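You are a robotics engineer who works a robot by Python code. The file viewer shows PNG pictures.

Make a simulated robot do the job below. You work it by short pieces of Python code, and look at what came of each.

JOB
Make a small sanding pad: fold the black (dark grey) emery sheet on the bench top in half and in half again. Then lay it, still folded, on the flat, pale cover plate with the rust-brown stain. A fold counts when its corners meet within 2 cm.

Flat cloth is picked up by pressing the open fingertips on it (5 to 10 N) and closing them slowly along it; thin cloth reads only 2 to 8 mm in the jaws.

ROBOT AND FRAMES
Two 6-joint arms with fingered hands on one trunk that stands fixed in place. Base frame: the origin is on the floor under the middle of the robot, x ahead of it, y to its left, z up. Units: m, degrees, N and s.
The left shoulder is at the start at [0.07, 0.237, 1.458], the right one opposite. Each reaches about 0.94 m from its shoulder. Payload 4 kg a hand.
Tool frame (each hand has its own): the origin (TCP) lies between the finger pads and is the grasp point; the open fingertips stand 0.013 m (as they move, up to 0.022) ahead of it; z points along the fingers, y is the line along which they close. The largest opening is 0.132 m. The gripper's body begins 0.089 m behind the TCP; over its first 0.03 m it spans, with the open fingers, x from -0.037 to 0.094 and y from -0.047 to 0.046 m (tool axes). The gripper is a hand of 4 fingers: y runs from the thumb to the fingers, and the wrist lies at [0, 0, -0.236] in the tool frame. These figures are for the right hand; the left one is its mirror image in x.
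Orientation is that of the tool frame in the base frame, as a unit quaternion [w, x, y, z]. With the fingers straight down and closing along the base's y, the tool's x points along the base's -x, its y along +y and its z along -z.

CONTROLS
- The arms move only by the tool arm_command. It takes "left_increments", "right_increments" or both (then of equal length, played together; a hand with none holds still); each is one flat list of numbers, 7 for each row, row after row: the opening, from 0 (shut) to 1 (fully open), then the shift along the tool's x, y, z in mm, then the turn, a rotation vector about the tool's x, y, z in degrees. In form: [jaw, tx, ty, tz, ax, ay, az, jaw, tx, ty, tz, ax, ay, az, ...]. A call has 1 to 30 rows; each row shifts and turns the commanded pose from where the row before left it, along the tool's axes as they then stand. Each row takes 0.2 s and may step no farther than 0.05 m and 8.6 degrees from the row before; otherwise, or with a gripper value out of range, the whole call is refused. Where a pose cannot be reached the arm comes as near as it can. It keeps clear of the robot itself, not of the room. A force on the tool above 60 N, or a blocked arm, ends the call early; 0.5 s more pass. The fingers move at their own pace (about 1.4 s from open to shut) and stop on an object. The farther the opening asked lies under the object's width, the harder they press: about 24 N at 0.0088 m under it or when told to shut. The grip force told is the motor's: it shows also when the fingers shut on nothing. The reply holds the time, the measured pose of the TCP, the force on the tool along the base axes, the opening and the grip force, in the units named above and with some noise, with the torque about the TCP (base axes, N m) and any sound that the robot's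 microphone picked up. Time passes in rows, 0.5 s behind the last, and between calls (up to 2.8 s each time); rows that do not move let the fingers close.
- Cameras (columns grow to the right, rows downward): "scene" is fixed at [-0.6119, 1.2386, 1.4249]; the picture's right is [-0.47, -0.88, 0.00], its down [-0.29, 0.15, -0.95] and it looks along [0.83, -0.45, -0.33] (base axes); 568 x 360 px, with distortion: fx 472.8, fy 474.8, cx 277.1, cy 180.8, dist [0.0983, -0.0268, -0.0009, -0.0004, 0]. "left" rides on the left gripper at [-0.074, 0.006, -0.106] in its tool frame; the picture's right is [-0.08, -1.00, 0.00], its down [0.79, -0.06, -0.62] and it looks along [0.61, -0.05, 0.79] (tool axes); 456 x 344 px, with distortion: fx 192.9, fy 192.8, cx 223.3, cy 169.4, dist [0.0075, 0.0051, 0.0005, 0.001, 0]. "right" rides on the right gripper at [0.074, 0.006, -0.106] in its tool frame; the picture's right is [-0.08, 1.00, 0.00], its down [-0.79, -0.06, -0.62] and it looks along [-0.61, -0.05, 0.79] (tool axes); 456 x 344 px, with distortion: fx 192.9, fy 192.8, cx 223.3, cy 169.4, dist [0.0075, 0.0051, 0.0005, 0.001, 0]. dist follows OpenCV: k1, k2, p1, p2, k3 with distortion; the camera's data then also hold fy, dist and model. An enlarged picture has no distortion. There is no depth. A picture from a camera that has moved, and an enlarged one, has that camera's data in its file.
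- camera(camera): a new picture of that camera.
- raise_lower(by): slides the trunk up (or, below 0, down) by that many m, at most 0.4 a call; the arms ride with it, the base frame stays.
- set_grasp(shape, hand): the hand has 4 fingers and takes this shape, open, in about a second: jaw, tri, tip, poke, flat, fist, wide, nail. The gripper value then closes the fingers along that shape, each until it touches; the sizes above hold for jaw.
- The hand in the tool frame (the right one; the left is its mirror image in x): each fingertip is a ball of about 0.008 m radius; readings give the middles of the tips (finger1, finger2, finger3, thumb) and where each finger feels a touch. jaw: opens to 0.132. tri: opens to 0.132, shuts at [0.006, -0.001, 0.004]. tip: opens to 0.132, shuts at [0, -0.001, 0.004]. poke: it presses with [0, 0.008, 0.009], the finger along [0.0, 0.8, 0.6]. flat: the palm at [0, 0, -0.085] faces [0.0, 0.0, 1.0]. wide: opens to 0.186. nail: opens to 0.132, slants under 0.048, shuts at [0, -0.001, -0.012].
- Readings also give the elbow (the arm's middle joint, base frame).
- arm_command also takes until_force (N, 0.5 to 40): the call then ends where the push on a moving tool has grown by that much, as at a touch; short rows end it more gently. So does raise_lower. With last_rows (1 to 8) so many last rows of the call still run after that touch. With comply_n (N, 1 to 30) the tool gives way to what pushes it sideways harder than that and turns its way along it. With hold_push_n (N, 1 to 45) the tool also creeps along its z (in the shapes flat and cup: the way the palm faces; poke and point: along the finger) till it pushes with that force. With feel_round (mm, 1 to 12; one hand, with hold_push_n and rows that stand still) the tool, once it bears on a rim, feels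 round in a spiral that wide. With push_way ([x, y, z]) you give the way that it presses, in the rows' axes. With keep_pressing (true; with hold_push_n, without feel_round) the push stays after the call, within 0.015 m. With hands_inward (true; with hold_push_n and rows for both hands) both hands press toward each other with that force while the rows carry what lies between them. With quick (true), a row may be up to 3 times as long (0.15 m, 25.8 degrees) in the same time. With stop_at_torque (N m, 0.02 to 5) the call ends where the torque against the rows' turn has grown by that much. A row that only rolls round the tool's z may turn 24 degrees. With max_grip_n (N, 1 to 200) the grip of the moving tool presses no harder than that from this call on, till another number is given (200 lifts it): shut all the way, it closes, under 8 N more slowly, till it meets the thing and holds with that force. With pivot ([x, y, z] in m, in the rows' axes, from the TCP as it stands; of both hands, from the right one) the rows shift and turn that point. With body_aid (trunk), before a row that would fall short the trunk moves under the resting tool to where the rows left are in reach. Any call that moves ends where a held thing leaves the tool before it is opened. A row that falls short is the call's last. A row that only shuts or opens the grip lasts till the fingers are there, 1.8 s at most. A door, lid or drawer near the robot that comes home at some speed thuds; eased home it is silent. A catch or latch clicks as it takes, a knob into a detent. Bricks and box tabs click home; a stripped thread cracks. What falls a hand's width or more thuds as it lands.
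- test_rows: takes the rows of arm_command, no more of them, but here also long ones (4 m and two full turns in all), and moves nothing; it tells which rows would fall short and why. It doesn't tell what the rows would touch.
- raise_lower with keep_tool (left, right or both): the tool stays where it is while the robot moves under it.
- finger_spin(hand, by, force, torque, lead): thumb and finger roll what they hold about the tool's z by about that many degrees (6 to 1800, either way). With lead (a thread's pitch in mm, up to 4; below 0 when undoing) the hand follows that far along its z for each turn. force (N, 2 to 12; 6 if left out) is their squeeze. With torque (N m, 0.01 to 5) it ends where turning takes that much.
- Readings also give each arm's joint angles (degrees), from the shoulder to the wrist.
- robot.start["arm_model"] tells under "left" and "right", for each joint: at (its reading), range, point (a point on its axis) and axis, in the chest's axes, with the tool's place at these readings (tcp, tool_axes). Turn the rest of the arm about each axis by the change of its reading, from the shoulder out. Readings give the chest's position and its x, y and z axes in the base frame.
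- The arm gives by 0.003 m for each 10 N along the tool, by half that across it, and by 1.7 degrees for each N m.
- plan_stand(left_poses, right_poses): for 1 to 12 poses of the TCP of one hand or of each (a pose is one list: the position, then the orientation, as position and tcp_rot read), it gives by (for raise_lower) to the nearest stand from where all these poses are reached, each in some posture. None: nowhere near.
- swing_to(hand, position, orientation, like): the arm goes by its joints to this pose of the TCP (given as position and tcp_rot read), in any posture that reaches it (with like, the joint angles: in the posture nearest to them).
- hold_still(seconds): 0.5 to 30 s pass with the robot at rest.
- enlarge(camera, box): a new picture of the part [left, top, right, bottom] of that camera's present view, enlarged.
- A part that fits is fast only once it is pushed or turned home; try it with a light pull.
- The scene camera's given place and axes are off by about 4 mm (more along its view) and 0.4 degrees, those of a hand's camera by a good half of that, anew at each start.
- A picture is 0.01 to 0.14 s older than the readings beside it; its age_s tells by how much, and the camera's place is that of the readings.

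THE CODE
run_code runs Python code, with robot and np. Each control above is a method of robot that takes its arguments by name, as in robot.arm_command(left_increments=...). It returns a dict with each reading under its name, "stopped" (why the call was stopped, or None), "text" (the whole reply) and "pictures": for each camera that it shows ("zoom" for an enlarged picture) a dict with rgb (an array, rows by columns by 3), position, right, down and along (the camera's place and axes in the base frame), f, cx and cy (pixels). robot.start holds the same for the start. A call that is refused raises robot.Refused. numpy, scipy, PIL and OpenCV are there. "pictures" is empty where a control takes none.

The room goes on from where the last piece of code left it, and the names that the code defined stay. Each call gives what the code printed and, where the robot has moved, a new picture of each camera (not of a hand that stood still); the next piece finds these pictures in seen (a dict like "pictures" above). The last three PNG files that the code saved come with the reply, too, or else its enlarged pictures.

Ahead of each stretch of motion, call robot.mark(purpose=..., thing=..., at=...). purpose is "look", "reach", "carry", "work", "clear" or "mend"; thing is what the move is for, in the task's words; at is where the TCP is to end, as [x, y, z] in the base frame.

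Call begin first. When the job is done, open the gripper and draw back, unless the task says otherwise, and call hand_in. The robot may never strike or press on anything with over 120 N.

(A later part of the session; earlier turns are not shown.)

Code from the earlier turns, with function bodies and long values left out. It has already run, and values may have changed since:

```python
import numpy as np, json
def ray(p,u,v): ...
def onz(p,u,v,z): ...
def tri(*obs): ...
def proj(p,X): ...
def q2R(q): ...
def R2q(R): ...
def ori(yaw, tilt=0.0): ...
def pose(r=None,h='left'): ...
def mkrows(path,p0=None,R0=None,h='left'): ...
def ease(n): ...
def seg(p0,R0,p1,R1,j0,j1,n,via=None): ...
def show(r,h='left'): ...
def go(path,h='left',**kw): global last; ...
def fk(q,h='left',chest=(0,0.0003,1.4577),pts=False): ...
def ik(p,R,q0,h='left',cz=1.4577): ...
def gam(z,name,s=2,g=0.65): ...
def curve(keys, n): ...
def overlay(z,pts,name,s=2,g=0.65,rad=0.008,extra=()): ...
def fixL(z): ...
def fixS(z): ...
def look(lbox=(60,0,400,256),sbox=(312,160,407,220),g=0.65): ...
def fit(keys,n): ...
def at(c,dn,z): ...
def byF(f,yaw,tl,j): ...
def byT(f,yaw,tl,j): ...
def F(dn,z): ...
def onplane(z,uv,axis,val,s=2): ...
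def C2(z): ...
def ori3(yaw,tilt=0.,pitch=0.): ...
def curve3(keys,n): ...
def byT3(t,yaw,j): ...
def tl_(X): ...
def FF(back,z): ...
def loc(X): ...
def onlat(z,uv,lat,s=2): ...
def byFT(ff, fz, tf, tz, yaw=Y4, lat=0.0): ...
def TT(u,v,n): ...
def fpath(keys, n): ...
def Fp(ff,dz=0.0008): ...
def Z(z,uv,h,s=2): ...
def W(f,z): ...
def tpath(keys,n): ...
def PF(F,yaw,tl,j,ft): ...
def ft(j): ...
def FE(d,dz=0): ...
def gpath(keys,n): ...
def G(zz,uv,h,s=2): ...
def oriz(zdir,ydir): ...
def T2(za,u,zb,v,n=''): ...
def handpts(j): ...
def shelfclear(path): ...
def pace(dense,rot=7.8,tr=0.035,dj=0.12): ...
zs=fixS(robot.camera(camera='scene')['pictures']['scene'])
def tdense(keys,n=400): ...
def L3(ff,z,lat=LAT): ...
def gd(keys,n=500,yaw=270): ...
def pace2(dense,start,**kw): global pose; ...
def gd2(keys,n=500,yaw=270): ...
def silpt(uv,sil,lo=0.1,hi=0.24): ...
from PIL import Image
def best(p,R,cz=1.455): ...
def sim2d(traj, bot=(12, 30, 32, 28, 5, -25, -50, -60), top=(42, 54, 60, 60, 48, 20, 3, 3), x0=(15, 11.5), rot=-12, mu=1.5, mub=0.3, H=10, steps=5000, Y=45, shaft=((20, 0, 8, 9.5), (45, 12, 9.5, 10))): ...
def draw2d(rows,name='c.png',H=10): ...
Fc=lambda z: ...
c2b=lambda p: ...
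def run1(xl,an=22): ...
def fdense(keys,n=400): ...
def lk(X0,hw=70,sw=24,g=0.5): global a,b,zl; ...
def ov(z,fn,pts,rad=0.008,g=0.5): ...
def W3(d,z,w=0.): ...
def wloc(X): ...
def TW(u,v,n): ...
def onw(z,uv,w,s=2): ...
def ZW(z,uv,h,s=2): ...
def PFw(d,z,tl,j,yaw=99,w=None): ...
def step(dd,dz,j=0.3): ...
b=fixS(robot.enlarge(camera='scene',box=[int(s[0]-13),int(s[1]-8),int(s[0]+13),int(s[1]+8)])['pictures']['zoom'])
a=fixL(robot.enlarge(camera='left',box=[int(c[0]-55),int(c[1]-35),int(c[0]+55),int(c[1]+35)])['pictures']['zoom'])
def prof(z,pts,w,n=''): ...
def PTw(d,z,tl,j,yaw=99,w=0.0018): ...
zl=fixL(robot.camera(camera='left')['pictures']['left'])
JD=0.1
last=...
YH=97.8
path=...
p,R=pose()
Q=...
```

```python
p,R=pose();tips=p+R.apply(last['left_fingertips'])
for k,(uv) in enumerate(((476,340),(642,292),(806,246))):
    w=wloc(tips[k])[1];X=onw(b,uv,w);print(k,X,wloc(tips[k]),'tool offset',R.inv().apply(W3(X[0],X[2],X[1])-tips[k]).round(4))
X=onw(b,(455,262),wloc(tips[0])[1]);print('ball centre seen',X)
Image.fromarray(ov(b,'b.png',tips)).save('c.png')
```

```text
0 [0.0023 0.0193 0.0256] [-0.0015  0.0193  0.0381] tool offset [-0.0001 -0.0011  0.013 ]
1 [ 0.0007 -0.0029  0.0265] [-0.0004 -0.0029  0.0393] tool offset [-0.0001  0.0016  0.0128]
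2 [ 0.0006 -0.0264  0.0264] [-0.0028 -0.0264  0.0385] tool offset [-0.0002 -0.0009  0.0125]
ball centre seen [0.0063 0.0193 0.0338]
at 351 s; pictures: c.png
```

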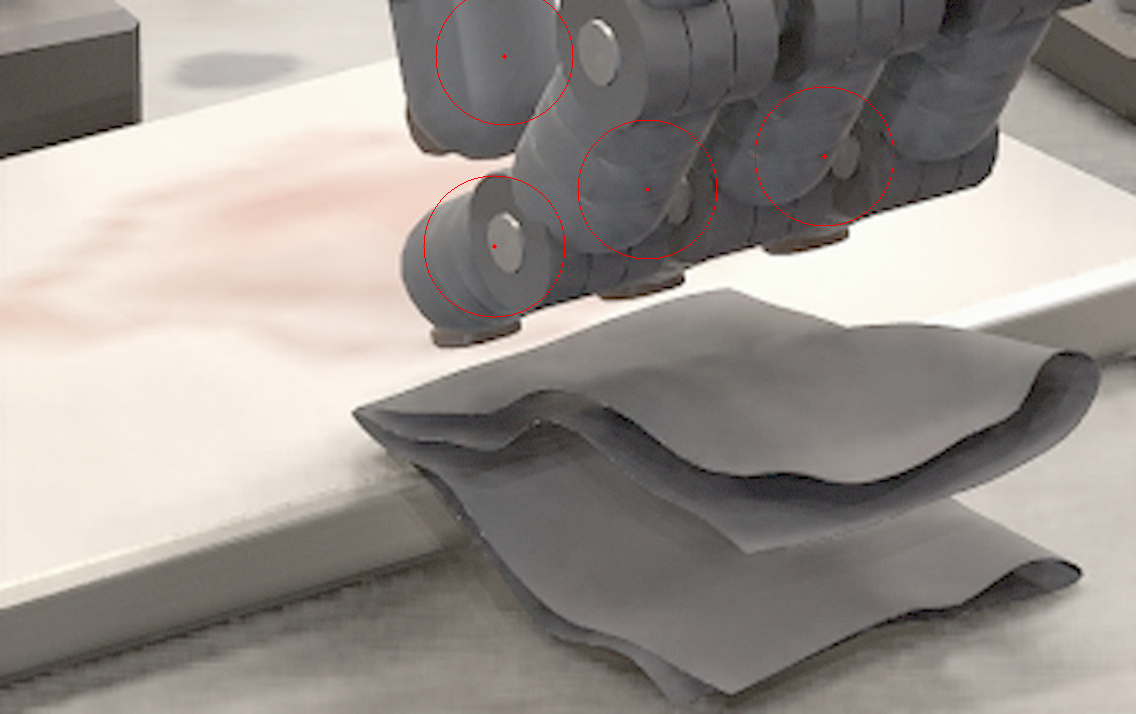

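```python
tab=[(-0.004,0.0365,12),(-0.0066,0.033,12),(-0.007,0.029,13),(-0.0074,0.0255,15),(-0.0085,0.023,18),(-0.0107,0.0206,22),(-0.0128,0.018,25),(-0.0138,0.016,27),(-0.0143,0.0148,28),(-0.0143,0.0148,28),(-0.0143,0.0148,28)]
path=[PFw(d,z,tl,JD,yaw=98.2,w=-0.003) for d,z,tl in tab]
robot.mark(purpose='mend',thing='emery sheet (bend both legs together near the crease)',at=[float(x) for x in path[-1][0]])
r=go(path)
p,R=pose();lk(W3(-0.014,0.010,0.012),hw=84,sw=20,g=0.45)
print([wloc(t) for t in p+R.apply(last['left_fingertips'])])
```

```text
t 354.2 stopped None pos [0.5142 0.6404 0.9041] F [-1.0, -0.6, 1.5] T [-0.03, 0.0, 0.02] open 0.0134 grip 0.0
 z axis [ 0.4698  0.0657 -0.8803] y axis [-0.871  -0.1275 -0.4744] joints [-3.1, 52.7, 0.0, 73.1, -121.6, 48.7, -7.2]
 tips tool [[-0.023, 0.0153, 0.005], [-0.0002, 0.0152, 0.0046], [0.0228, 0.0154, 0.0047], [-0.0003, -0.0163, 0.0034]]
 tips base [[0.4999, 0.6615, 0.8924], [0.5031, 0.639, 0.8928], [0.5063, 0.6162, 0.8927], [0.53, 0.643, 0.9088]]
  left_mean force [-0.38, -0.29, 0.69]
  right_mean force [0.0, -0.05, 0.18]
[array([-0.0134,  0.0212,  0.0144]), array([-0.0138, -0.0016,  0.0148]), array([-0.0142, -0.0246,  0.0147]), array([ 0.0134, -0.0018,  0.0308])]
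at 354 s; pictures: scene, left, a.png, b.png
```

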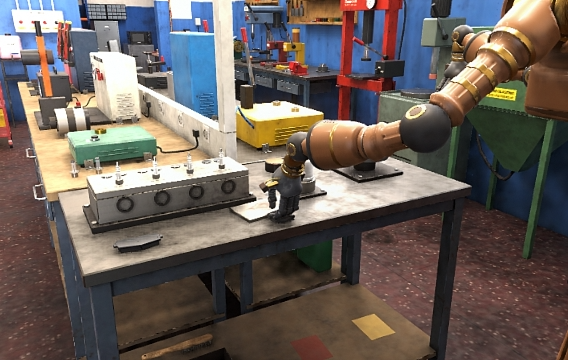

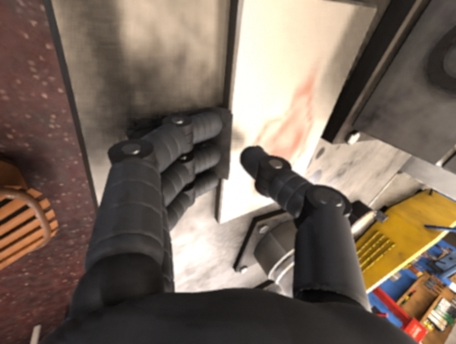

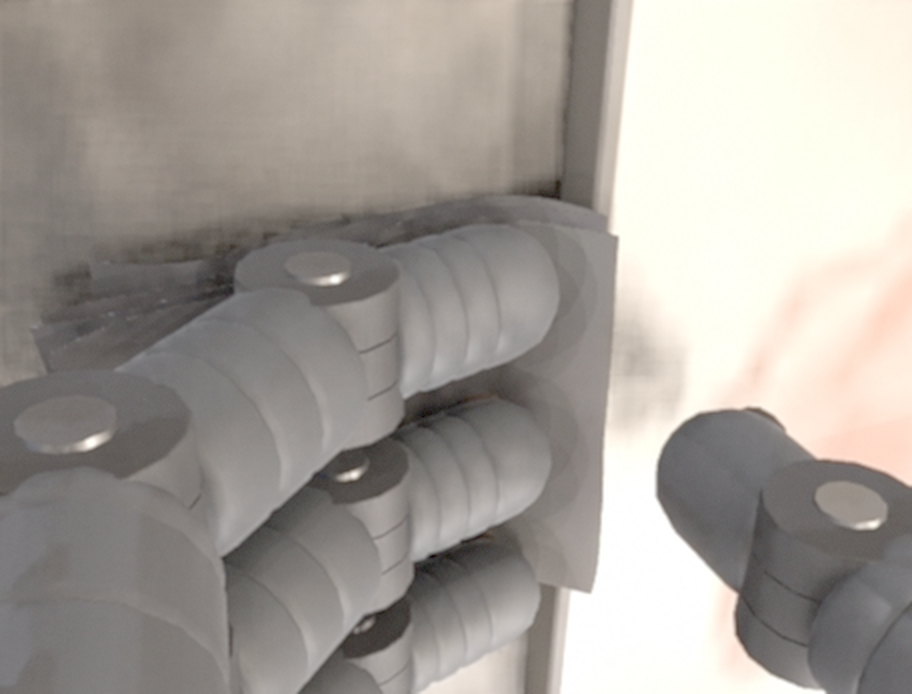

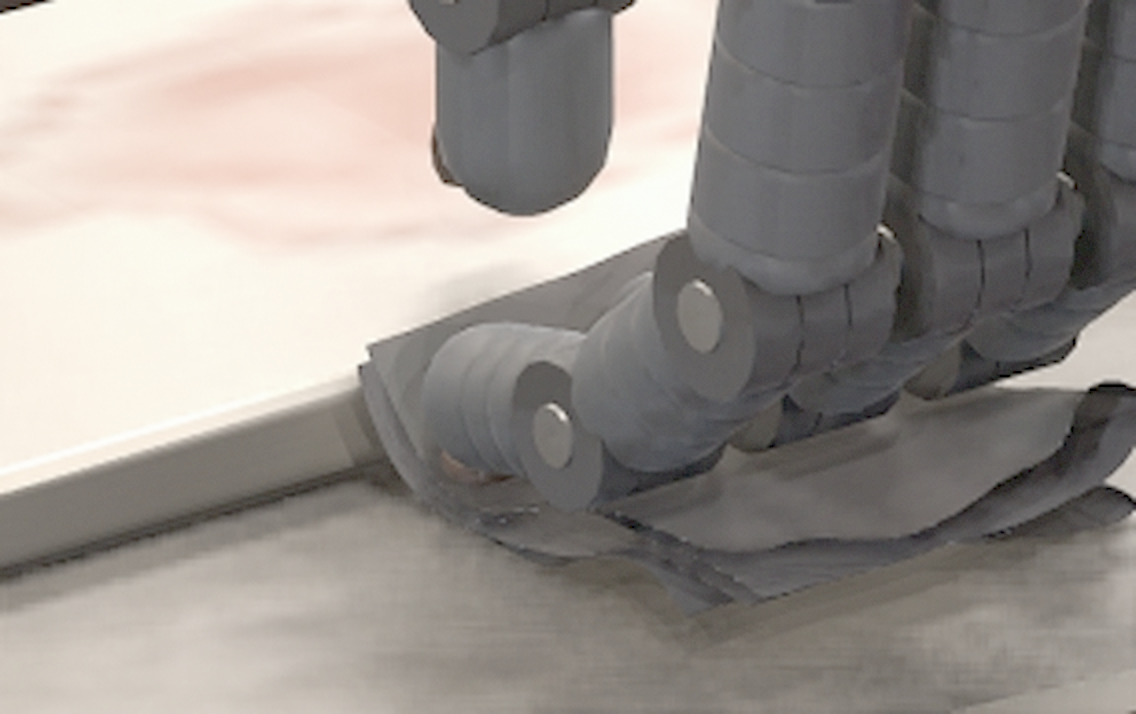

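```python
TW((618,237),(368,347),'TO apex');TW((607,217),(358,368),'inner apex')
for w in (0.026,0.028):
    prof(b,[(358,368),(372,420),(395,465),(425,505),(470,530),(520,552),(565,565)],w,'BO')
    prof(a,[(607,217),(575,204),(540,197),(505,196),(465,200),(420,207)],w,'BO a')
print('wall',ZW(a,(572,10),0),ZW(a,(561,180),0),ZW(a,(525,685),0),'apex spine',onw(a,(592,592),-0.03))
```

```text
TO apex [0.0062 0.025  0.0123] err 0.0008
inner apex [0.0054 0.0269 0.0106] err 0.0007
BO [[8.0, 10.0], [5.0, 4.0], [1.0, 1.0], [-4.0, -2.0], [-12.0, -2.0], [-21.0, -1.0], [-28.0, -0.0]] len [ 6. 11. 17. 25. 34. 42.] ang [-64. -43. -28.   0.   4.   9.]
BO a [[5.0, 10.0], [4.0, 5.0], [0.0, 2.0], [-3.0, 0.0], [-9.0, -0.0], [-15.0, 0.0]] len [ 5. 10. 14. 19. 25.] ang [-71. -47. -24.  -3.   4.]
BO [[5.0, 11.0], [3.0, 6.0], [-1.0, 2.0], [-7.0, -0.0], [-15.0, -0.0], [-23.0, 0.0], [-31.0, 1.0]] len [ 6. 11. 17. 25. 34. 42.] ang [-65. -42. -27.   0.   4.   9.]
BO a [[3.0, 14.0], [1.0, 10.0], [-2.0, 6.0], [-6.0, 5.0], [-11.0, 5.0], [-16.0, 5.0]] len [ 5.  9. 13. 18. 24.] ang [-71. -48. -22.  -5.   4.]
wall [0.0043 0.0465 0.    ] [0.0044 0.027  0.    ] [ 0.0038 -0.0639  0.    ] apex spine [ 0.0058 -0.03    0.0152]
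at 354 s; pictures: none, as the robot has not moved
```

```python
p,R=pose()
rows=step(0.0003,-0.001,JD)+step(0.0008,-0.0008,JD)+step(0.0013,-0.0003,JD)+step(0.0013,0,JD)+step(0.0012,0,JD)+step(0,0,JD)*3
r=robot.arm_command(left_increments=rows);last=r;show(r)
p,R=pose();lk(W3(-0.012,0.010,0.012),hw=84,sw=20,g=0.45)
print([wloc(t) for t in p+R.apply(last['left_fingertips'])])
```

```text
t 356.4 stopped None pos [0.5169 0.6414 0.9026] F [-0.3, 0.4, 1.6] T [0.0, 0.02, -0.01] open 0.0132 grip 0.1
 z axis [ 0.4694  0.0659 -0.8805] y axis [-0.871  -0.1288 -0.474 ] joints [-1.6, 51.7, 0.0, 71.8, -122.2, 49.2, -8.2]
 tips tool [[-0.023, 0.0153, 0.005], [-0.0002, 0.0152, 0.0046], [0.0228, 0.0154, 0.0047], [-0.0003, -0.0163, 0.0034]]
 tips base [[0.5026, 0.6625, 0.8909], [0.5058, 0.6399, 0.8913], [0.509, 0.6172, 0.8912], [0.5327, 0.644, 0.9073]]
  left_mean force [-1.15, -0.1, 1.91]
  right_mean force [-0.11, 0.03, -0.05]
[array([-0.0106,  0.0217,  0.0129]), array([-0.011 , -0.0011,  0.0133]), array([-0.0114, -0.0241,  0.0132]), array([ 0.0162, -0.0012,  0.0293])]
at 356 s; pictures: scene, left, a.png, b.png
```

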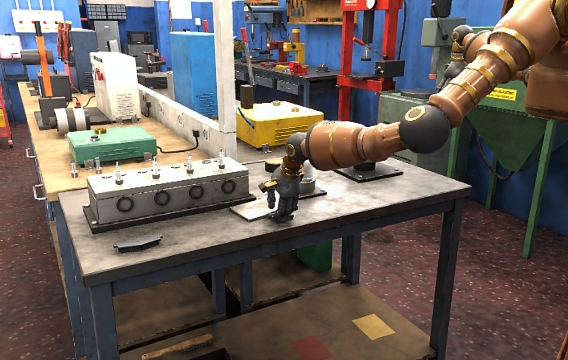

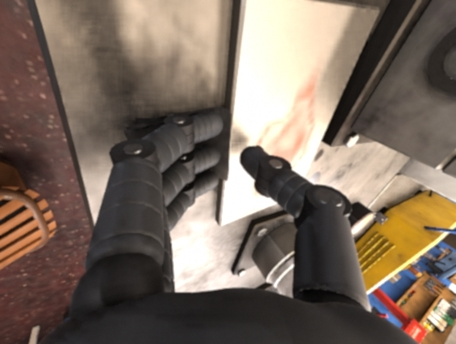

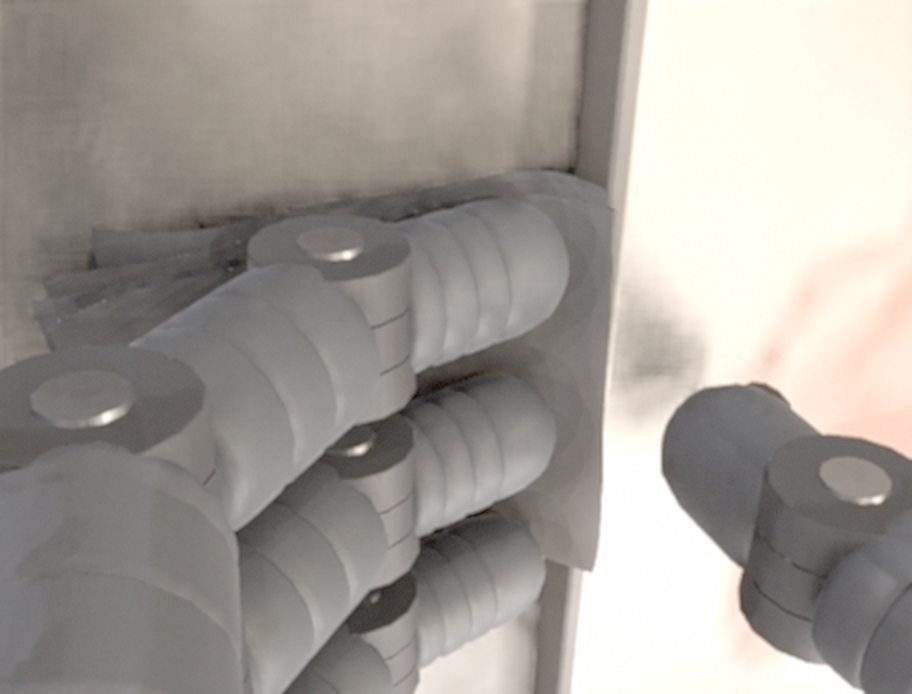

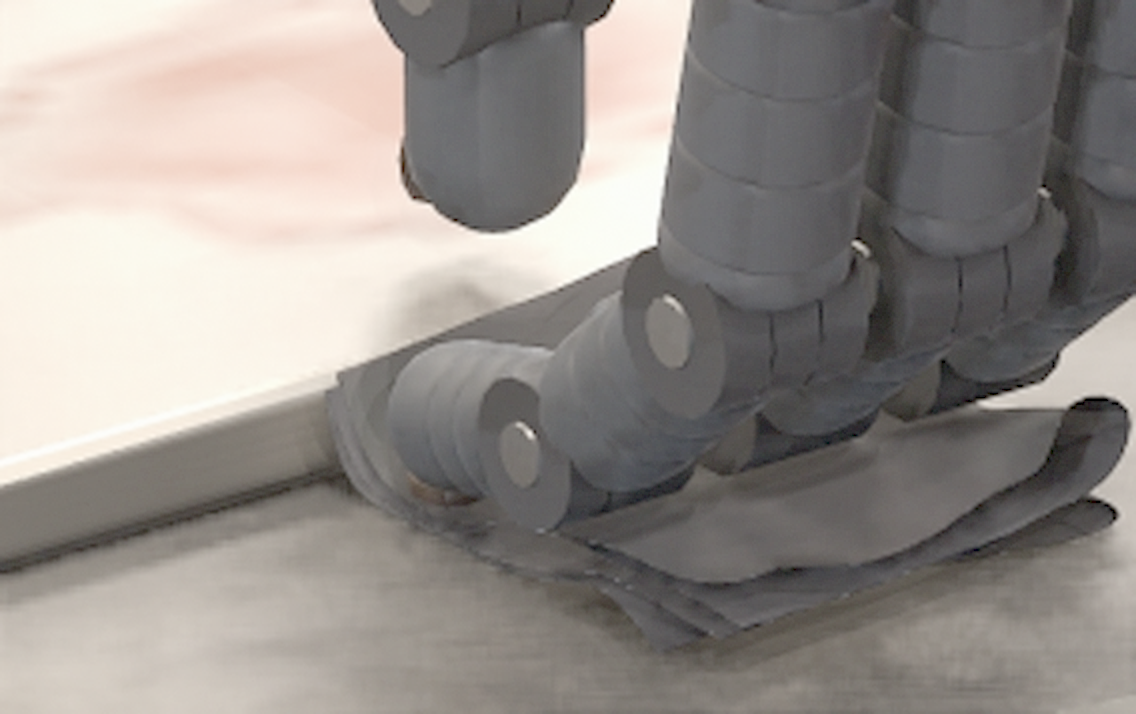

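```python
TW((614,208),(337,372),'TO apex');TW((607,187),(326,392),'inner apex')
for w in (0.0265,):
    prof(b,[(326,392),(332,440),(350,482),(385,512),(425,530),(470,550),(520,572)],w,'BO')
    prof(a,[(607,187),(585,177),(560,172),(530,169),(500,174),(450,185)],w,'BO a')
print('wall',ZW(a,(590,10),0),ZW(a,(579,160),0),ZW(a,(537,685),0),'scene',ZW(b,(5,573),0),ZW(b,(320,480),0),'apex spine',onw(a,(594,571),-0.03))
s=proj(zs,W3(-0.006,0.006,0.024))
b3=fixS(robot.enlarge(camera='scene',box=[int(s[0]-8),int(s[1]-5),int(s[0]+8),int(s[1]+5)])['pictures']['zoom']);gam(b3,'b.png',g=0.38)
c=proj(zl,W3(-0.004,0.006,0.022))
a3=fixL(robot.enlarge(camera='left',box=[int(c[0]-30),int(c[1]-22),int(c[0]+30),int(c[1]+22)])['pictures']['zoom']);gam(a3,'a.png',g=0.4)
```

```text
TO apex [0.0076 0.0278 0.0112] err 0.0003
inner apex [0.0073 0.0296 0.0095] err 0.0002
BO [[12.0, 7.0], [11.0, 2.0], [8.0, -1.0], [2.0, -3.0], [-5.0, -2.0], [-13.0, -2.0], [-22.0, -1.0]] len [ 5. 10. 16. 23. 31. 39.] ang [-79. -49. -12.   4.   4.   3.]
BO a [[11.0, 3.0], [10.0, -1.0], [8.0, -3.0], [5.0, -5.0], [0.0, -5.0], [-7.0, -4.0]] len [ 4.  7. 11. 16. 23.] ang [-74. -49. -33.   5.  10.]
wall [0.0087 0.0463 0.    ] [0.0087 0.0291 0.    ] [ 0.008  -0.0666  0.    ] scene [0.0075 0.0696 0.    ] [0.0074 0.0306 0.    ] apex spine [ 0.0098 -0.03    0.0117]
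at 356 s; pictures: b.png, a.png
```

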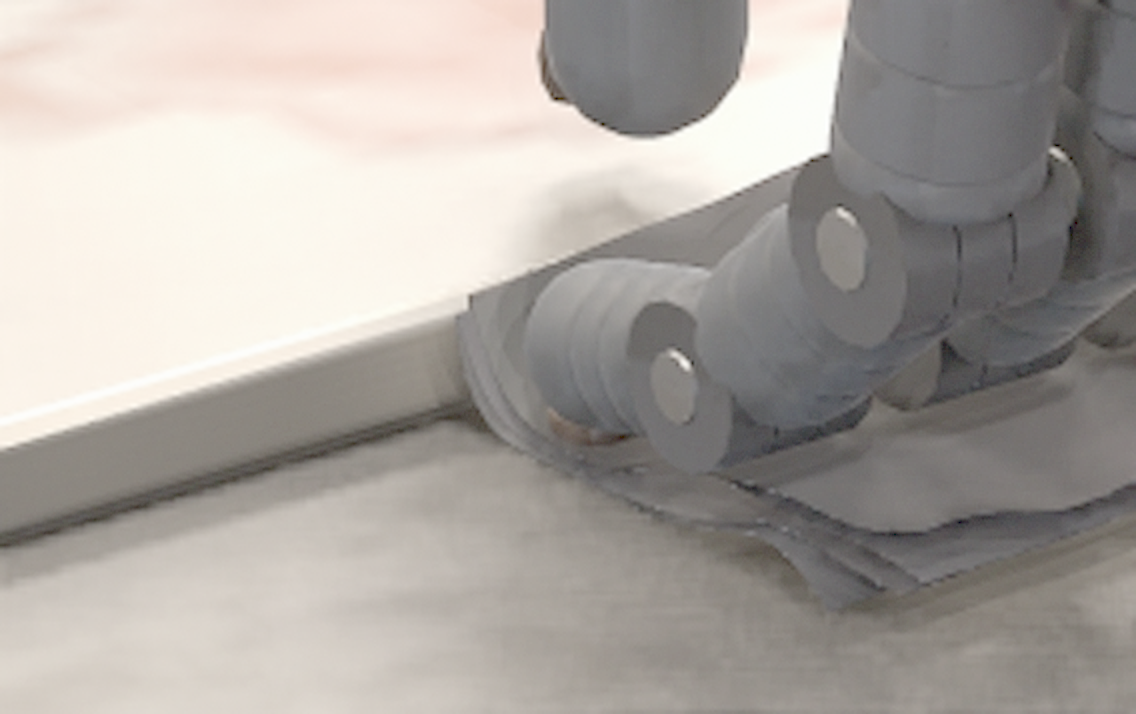

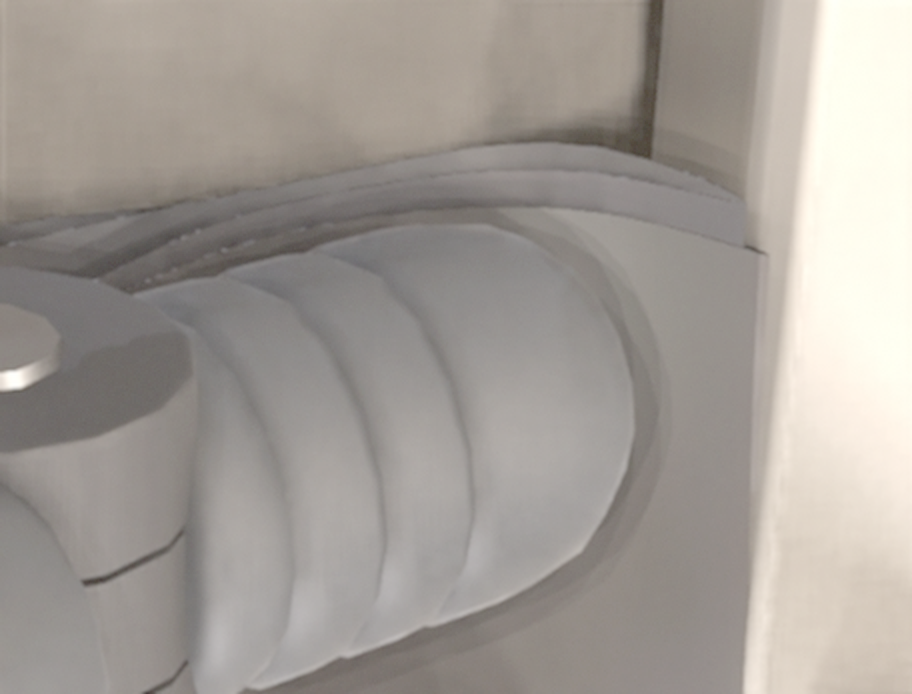

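```python
tab=[(-0.0103,0.0145,28),(-0.009,0.0165,28),(-0.0078,0.019,27),(-0.006,0.0212,26),(-0.004,0.0222,25)]
path=[PFw(d,z,tl,JD,yaw=98.2,w=-0.0015) for d,z,tl in tab]
robot.mark(purpose='mend',thing='emery sheet (crease end back onto the plate)',at=[float(x) for x in path[-1][0]])
r=go(path)
p,R=pose();lk(W3(-0.008,0.012,0.012),hw=84,sw=20,g=0.45)
print([wloc(t) for t in p+R.apply(last['left_fingertips'])])
```

```text
t 357.8 stopped None pos [0.5251 0.6415 0.9104] F [-2.6, -0.3, 1.0] T [-0.02, 0.05, 0.02] open 0.0136 grip 0.1
 z axis [ 0.4136  0.0633 -0.9083] y axis [-0.8988 -0.1305 -0.4184] joints [3.0, 50.7, 0.0, 70.1, -124.9, 55.9, -8.6]
 tips tool [[-0.023, 0.0153, 0.005], [-0.0002, 0.0152, 0.0046], [0.0228, 0.0154, 0.0047], [-0.0003, -0.0163, 0.0034]]
 tips base [[0.5101, 0.6626, 0.8995], [0.5133, 0.64, 0.8999], [0.5165, 0.6172, 0.8996], [0.5411, 0.6441, 0.9141]]
[array([-0.0032,  0.0206,  0.0215]), array([-0.0035, -0.0022,  0.0219]), array([-0.0039, -0.0252,  0.0216]), array([ 0.0246, -0.0024,  0.0361])]
at 358 s; pictures: scene, left, a.png, b.png
```

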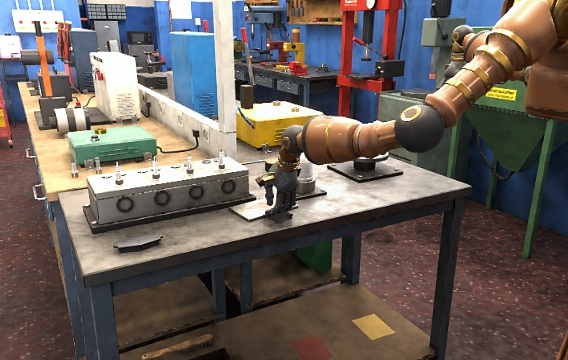

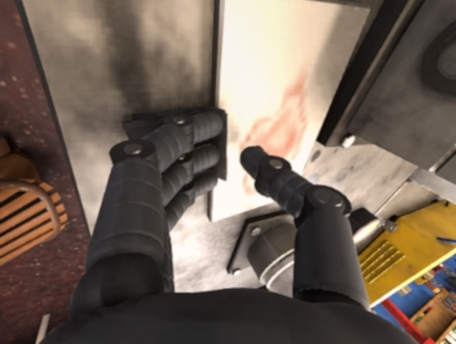

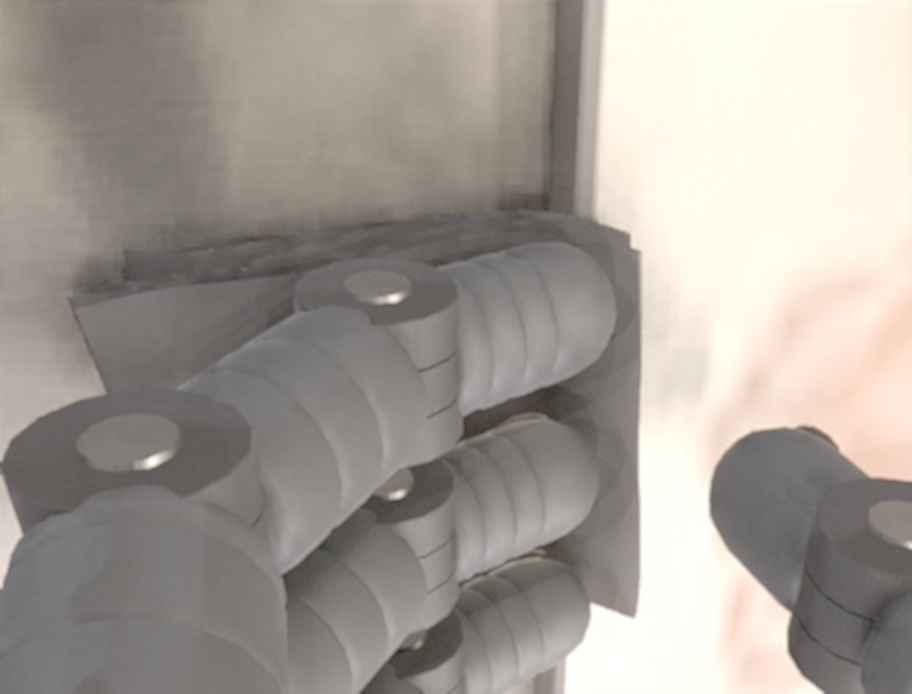

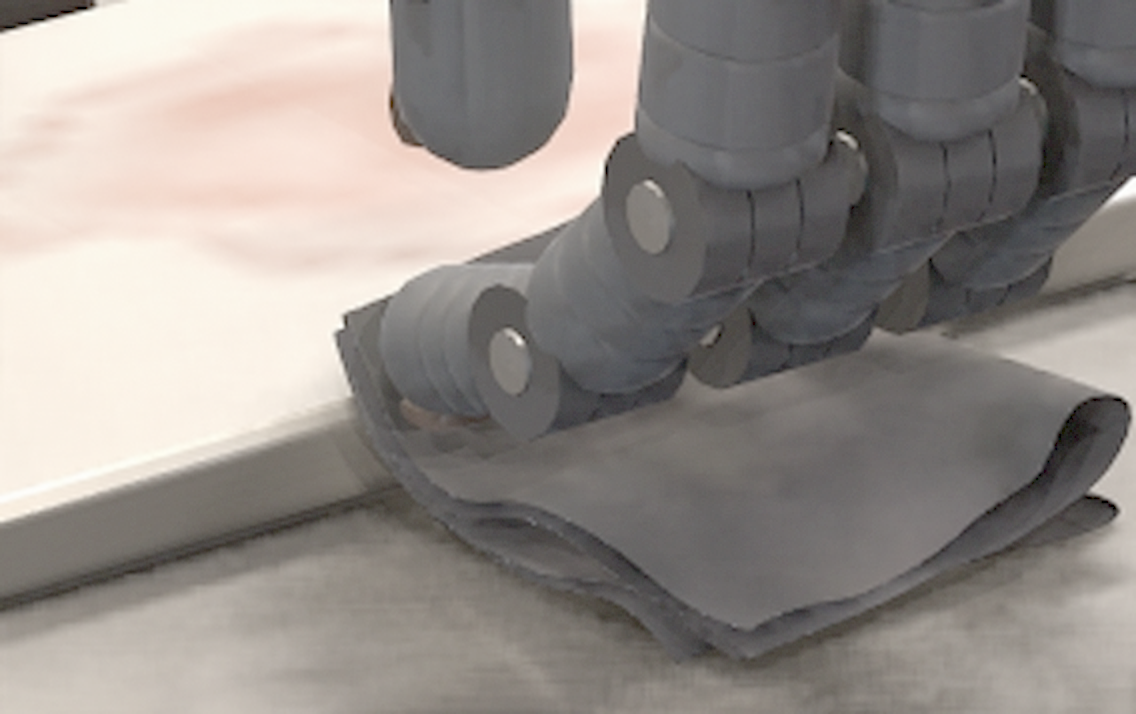

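```python
print('wall',ZW(a,(556,10),0),ZW(a,(548,200),0),ZW(a,(535,688),0),'scene',ZW(b,(5,608),0),ZW(b,(360,500),0))
tab=[(-0.0035,0.0238,24),(-0.001,0.025,23),(0.004,0.0252,22),(0.009,0.0252,21),(0.012,0.0255,20),(0.0125,0.029,18),(0.012,0.035,16),(0.011,0.042,15),(0.010,0.046,15)]
path=[PFw(d,z,tl,JD,yaw=98.2,w=-0.002) for d,z,tl in tab]
robot.mark(purpose='mend',thing='emery sheet (crease end back onto the plate)',at=[float(x) for x in path[-1][0]])
r=go(path)
p,R=pose();lk(W3(-0.002,0.014,0.010),hw=80,sw=20,g=0.45)
print([wloc(t) for t in p+R.apply(last['left_fingertips'])])
```

```text
wall [0.0089 0.0462 0.    ] [0.0084 0.0244 0.    ] [ 0.008  -0.0635  0.    ] scene [0.0079 0.0729 0.    ] [0.0084 0.0285 0.    ]
t 360.1 stopped None pos [0.5414 0.644  0.9309] F [0.1, -0.3, -0.2] T [-0.02, 0.0, -0.02] open 0.013 grip 0.2
 z axis [ 0.259   0.0324 -0.9653] y axis [-0.9556 -0.1365 -0.261 ] joints [15.8, 47.3, 0.0, 62.8, -131.4, 71.9, -12.1]
 tips tool [[-0.0229, 0.0149, 0.0052], [-0.0002, 0.0152, 0.0046], [0.0228, 0.0154, 0.0047], [-0.0003, -0.0163, 0.0034]]
 tips base [[0.5253, 0.6648, 0.9219], [0.528, 0.6423, 0.9225], [0.5311, 0.6195, 0.9224], [0.5578, 0.6466, 0.9319]]
[array([0.0122, 0.0204, 0.0439]), array([ 0.0114, -0.0022,  0.0445]), array([ 0.0108, -0.0252,  0.0444]), array([ 0.0415, -0.0026,  0.0539])]
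at 360 s; pictures: scene, left, a.png, b.png
```

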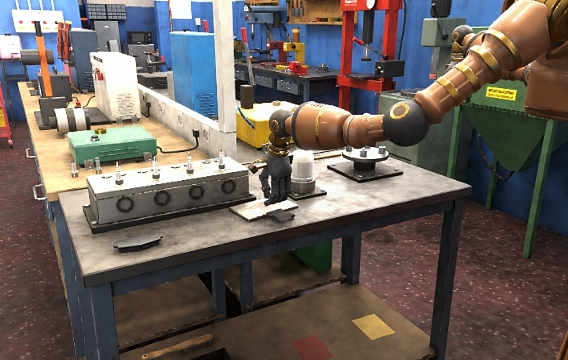

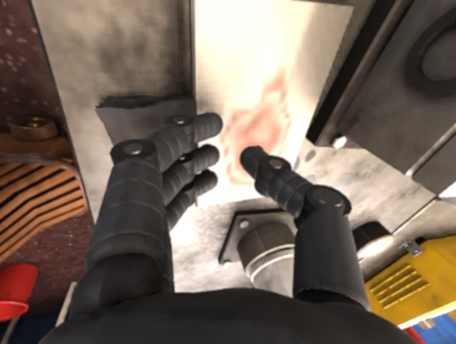

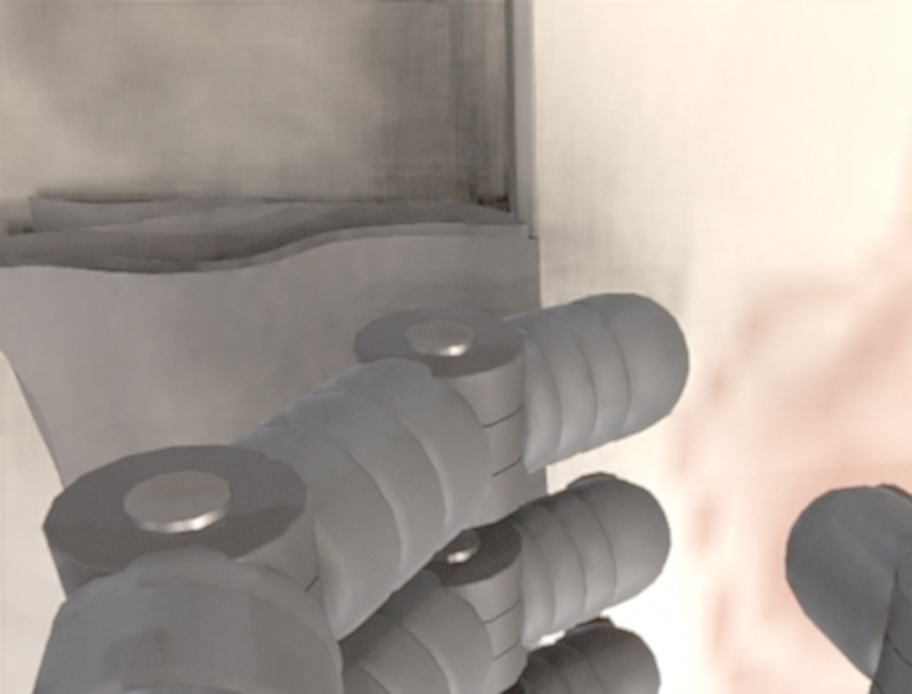

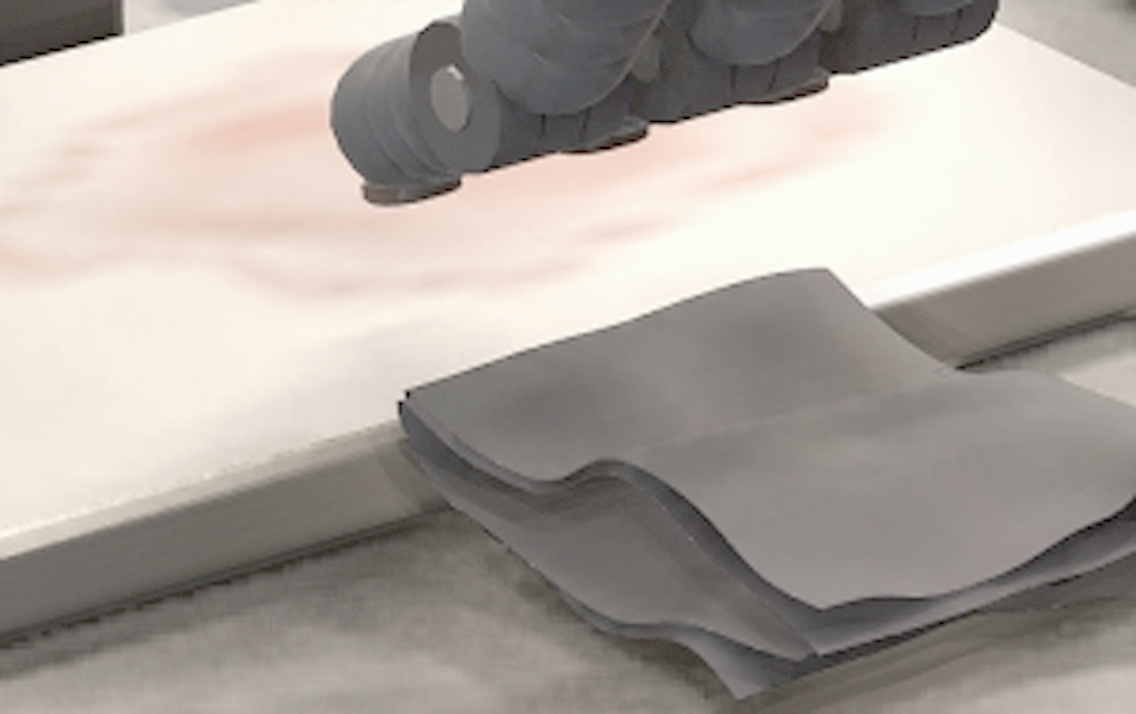

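```python
lk(W3(-0.028,0.010,0.004),hw=66,sw=19,g=0.42)
```

```text
at 360 s; pictures: a.png, b.png
```

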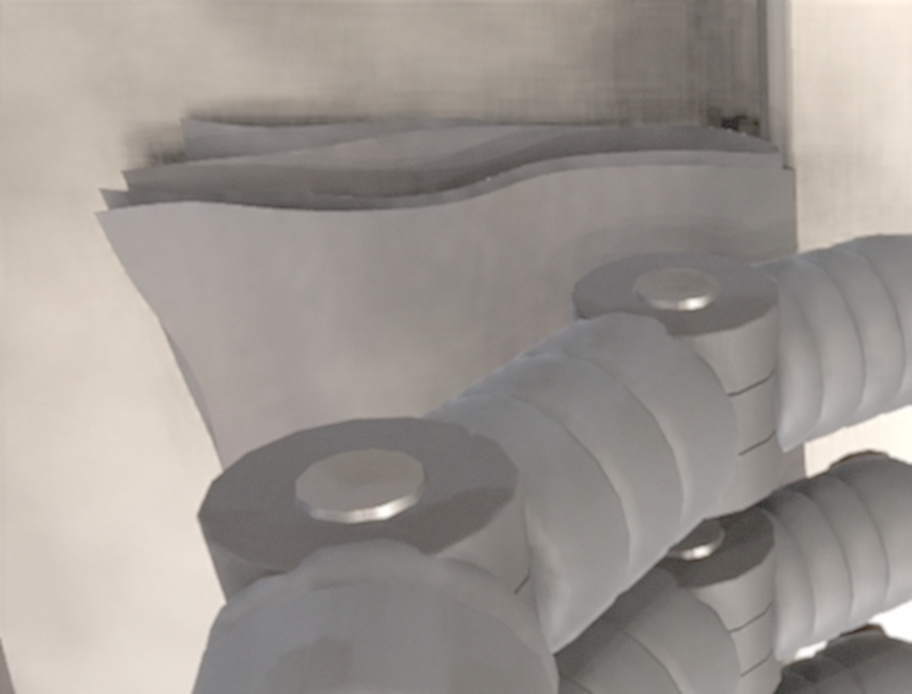

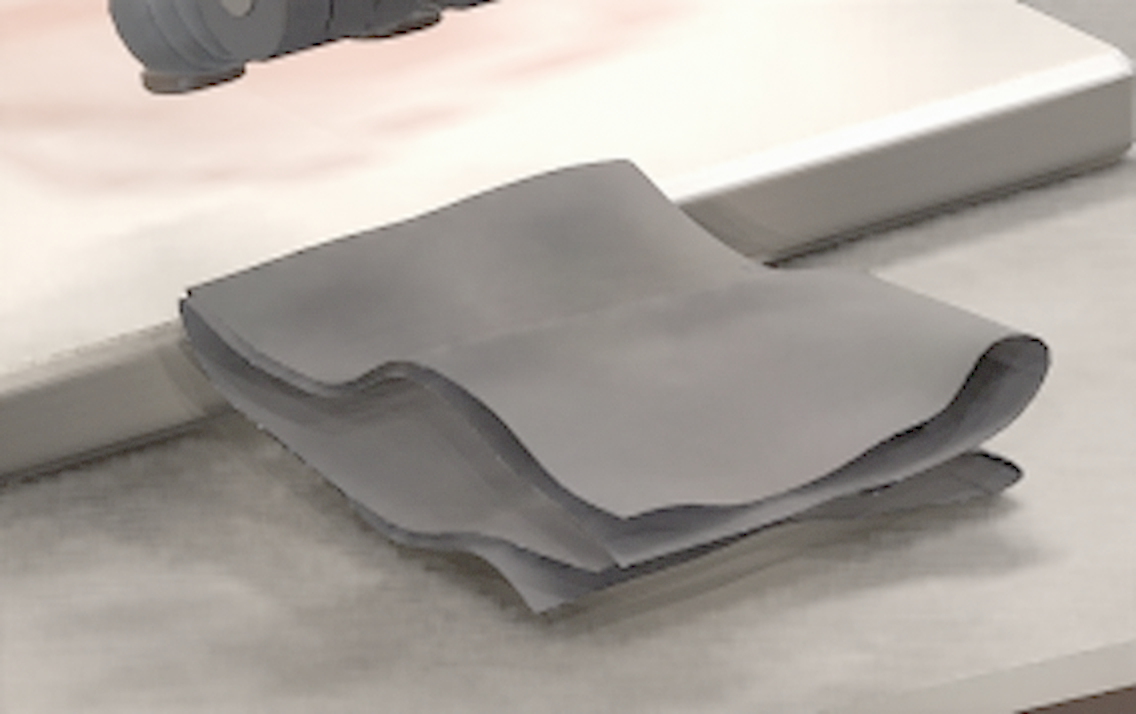

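```python
Q={n:TW(u,v,n) for u,v,n in (((95,213),(625,519),'TO'),((99,189),(621,568),'TI'),((122,172),(600,572),'BI'),((182,118),(538,614),'BO'),((793,169),(186,290),'crease'))}
import itertools
for i,j in itertools.combinations(['TO','TI','BI','BO'],2): print(i,j,round(1000*np.linalg.norm(Q[i]-Q[j]),1))
for w in (-0.029,-0.032): print(w,'top spine',onw(b,(1042,340),w),'bottom spine',onw(b,(1024,474),w),'crease spine',onw(b,(628,159),w))
prof(b,[(186,290),(225,330),(280,368),(335,385),(390,362),(440,375),(500,425),(560,487),(625,519)],0.025,'TO')
prof(b,[(180,305),(190,350),(225,398),(285,462),(345,505),(400,543),(470,552),(538,614)],0.027,'BO')
print('wall',ZW(a,(761,10),0),ZW(a,(759,110),0),ZW(b,(5,485),0),ZW(b,(1128,152),0))
```

```text
TO [-0.0567  0.022   0.0124] err 0.0005
TI [-0.0571  0.0227  0.0077] err 0.0006
BI [-0.055   0.0237  0.0068] err 0.0004
BO [-0.0497  0.027   0.0015] err 0.0004
crease [0.0092 0.0249 0.0142] err 0.0007
TO TI 4.7
TO BI 6.1
TO BO 13.9
TI BI 2.5
TI BO 10.6
BI BO 8.2
-0.029 top spine [-0.0551 -0.029   0.0167] bottom spine [-0.0527 -0.029   0.0019] crease spine [ 0.01   -0.029   0.0141]
-0.032 top spine [-0.0515 -0.032   0.0147] bottom spine [-0.049  -0.032  -0.0002] crease spine [ 0.0139 -0.032   0.0121]
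TO [[10.0, 14.0], [4.0, 12.0], [-5.0, 11.0], [-14.0, 12.0], [-23.0, 17.0], [-31.0, 19.0], [-40.0, 17.0], [-50.0, 14.0], [-60.0, 14.0]] len [ 7. 16. 25. 35. 43. 53. 63. 73.] ang [-17.  -6.   8.  31.  10. -11. -18.   1.]
BO [[8.0, 13.0], [7.0, 9.0], [1.0, 6.0], [-9.0, 3.0], [-18.0, 2.0], [-27.0, 1.0], [-38.0, 4.0], [-49.0, 1.0]] len [ 4. 11. 21. 31. 40. 52. 63.] ang [-69. -28. -19.  -6.  -6.  15. -14.]
wall [0.008  0.0361 0.    ] [0.0074 0.0257 0.    ] [0.0079 0.0484 0.    ] [ 0.0079 -0.0919  0.    ]
at 360 s; pictures: none, as the robot has not moved
```

```python
p,R=pose();F0=p+R.apply([0,JD*0.066+0.0082,0.005]);WP=-0.0025
keys=[(F0,98.2,15,JD),(W3(-0.035,0.046,WP),98.5,24,0.22),(W3(-0.070,0.036,WP),98.8,31,0.3),(W3(-0.079,0.022,WP),98.8,33,0.3),(W3(-0.075,0.0142,WP),98.8,33,0.3)]
path=pace(fdense(keys),tr=0.014,rot=5,dj=0.08)
path+=[PFw(d,0.0138,33,0.3,yaw=98.8,w=WP) for d in (-0.071,-0.067,-0.063,-0.058,-0.053,-0.049,-0.047)]
print(len(path),robot.test_rows(left_increments=mkrows(path))['text'][:80])
robot.mark(purpose='carry',thing='emery sheet (push the folded pad onto the cover plate)',at=[float(x) for x in PFw(0.017,0.026,33,0.3)[0]])
r=go(path)
p,R=pose();lk(W3(-0.008,0.012,0.006),hw=70,sw=22,g=0.45)
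print([wloc(t) for t in p+R.apply(last['left_fingertips'])])
```

```text
16 every row is in reach
left fingertips at the last pose, as now bent (base frame)
t 363.5 stopped None pos [0.4904 0.6361 0.9119] F [0.5, 0.4, 0.1] T [-0.01, -0.03, 0.04] open 0.0383 grip 0.1
 z axis [ 0.5374  0.0857 -0.839 ] y axis [-0.8288 -0.1305 -0.5441] joints [-14.8, 58.7, 0.0, 80.9, -119.8, 37.7, 1.3]
 tips tool [[-0.0231, 0.0268, 0.006], [-0.0002, 0.0271, 0.005], [0.0236, 0.0271, 0.0044], [-0.0003, -0.0289, 0.0038]]
 tips base [[0.4678, 0.6559, 0.8923], [0.4706, 0.6332, 0.893], [0.474, 0.6096, 0.8934], [0.5163, 0.6405, 0.9244]]
[array([-0.046 ,  0.0207,  0.0143]), array([-0.0468, -0.0022,  0.015 ]), array([-0.0471, -0.026 ,  0.0154]), array([-0.0004, -0.0022,  0.0464])]
at 364 s; pictures: scene, left, a.png, b.png
```

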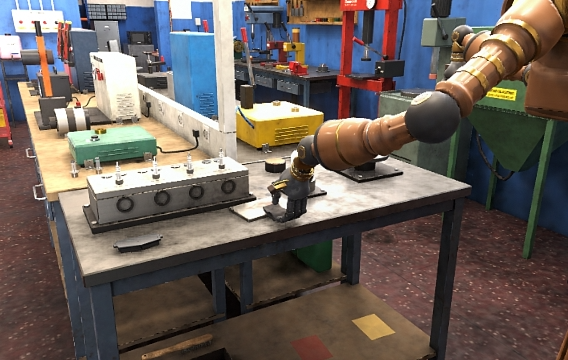

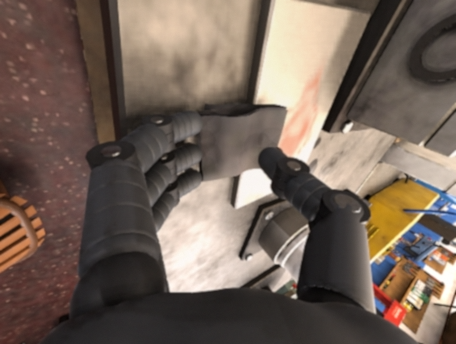

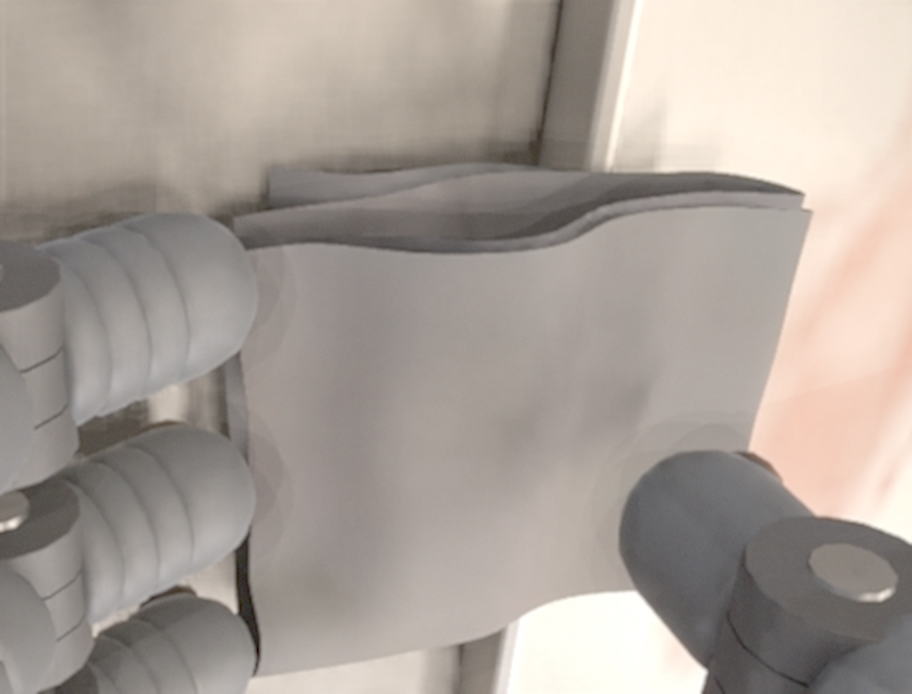

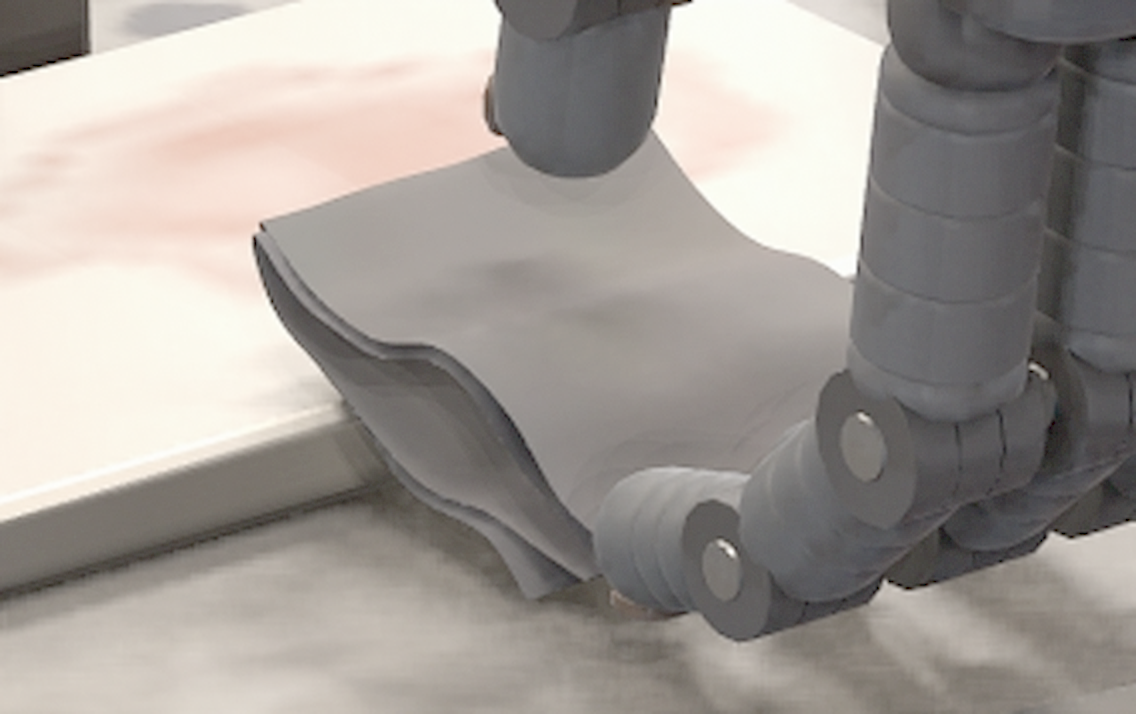

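```python
tab=[(-0.044,0.0150),(-0.039,0.0172),(-0.033,0.0202),(-0.027,0.0228),(-0.020,0.0246),(-0.012,0.0254),(-0.004,0.0255),(0.004,0.0255),(0.011,0.0255),(0.016,0.0255),(0.018,0.0255)]
path=[PFw(d,z,33,0.3,yaw=98.8,w=WP) for d,z in tab]
print(robot.test_rows(left_increments=mkrows(path))['text'][:80])
r=go(path)
p,R=pose();lk(W3(0.056,0.018,0.006),hw=74,sw=22,g=0.45)
print([wloc(t) for t in p+R.apply(last['left_fingertips'])])
```

```text
every row is in reach
left fingertips at the last pose, as now bent (base frame)
t 366.0 stopped None pos [0.5543 0.6452 0.9234] F [-0.2, 0.3, 0.5] T [0.01, -0.01, 0.02] open 0.0383 grip 0.0
 z axis [ 0.5369  0.0819 -0.8397] y axis [-0.8306 -0.1229 -0.5431] joints [3.0, 50.4, 0.0, 69.8, -123.6, 47.6, -9.6]
 tips tool [[-0.0231, 0.0268, 0.006], [-0.0002, 0.0271, 0.005], [0.0236, 0.0271, 0.0044], [-0.0003, -0.0289, 0.0038]]
 tips base [[0.5318, 0.6652, 0.9039], [0.5344, 0.6425, 0.9045], [0.5376, 0.6189, 0.9049], [0.5803, 0.6494, 0.9359]]
[array([0.0187, 0.0199, 0.0259]), array([ 0.0177, -0.003 ,  0.0265]), array([ 0.0172, -0.0268,  0.0269]), array([ 0.0641, -0.0034,  0.0579])]
at 366 s; pictures: scene, left, a.png, b.png
```

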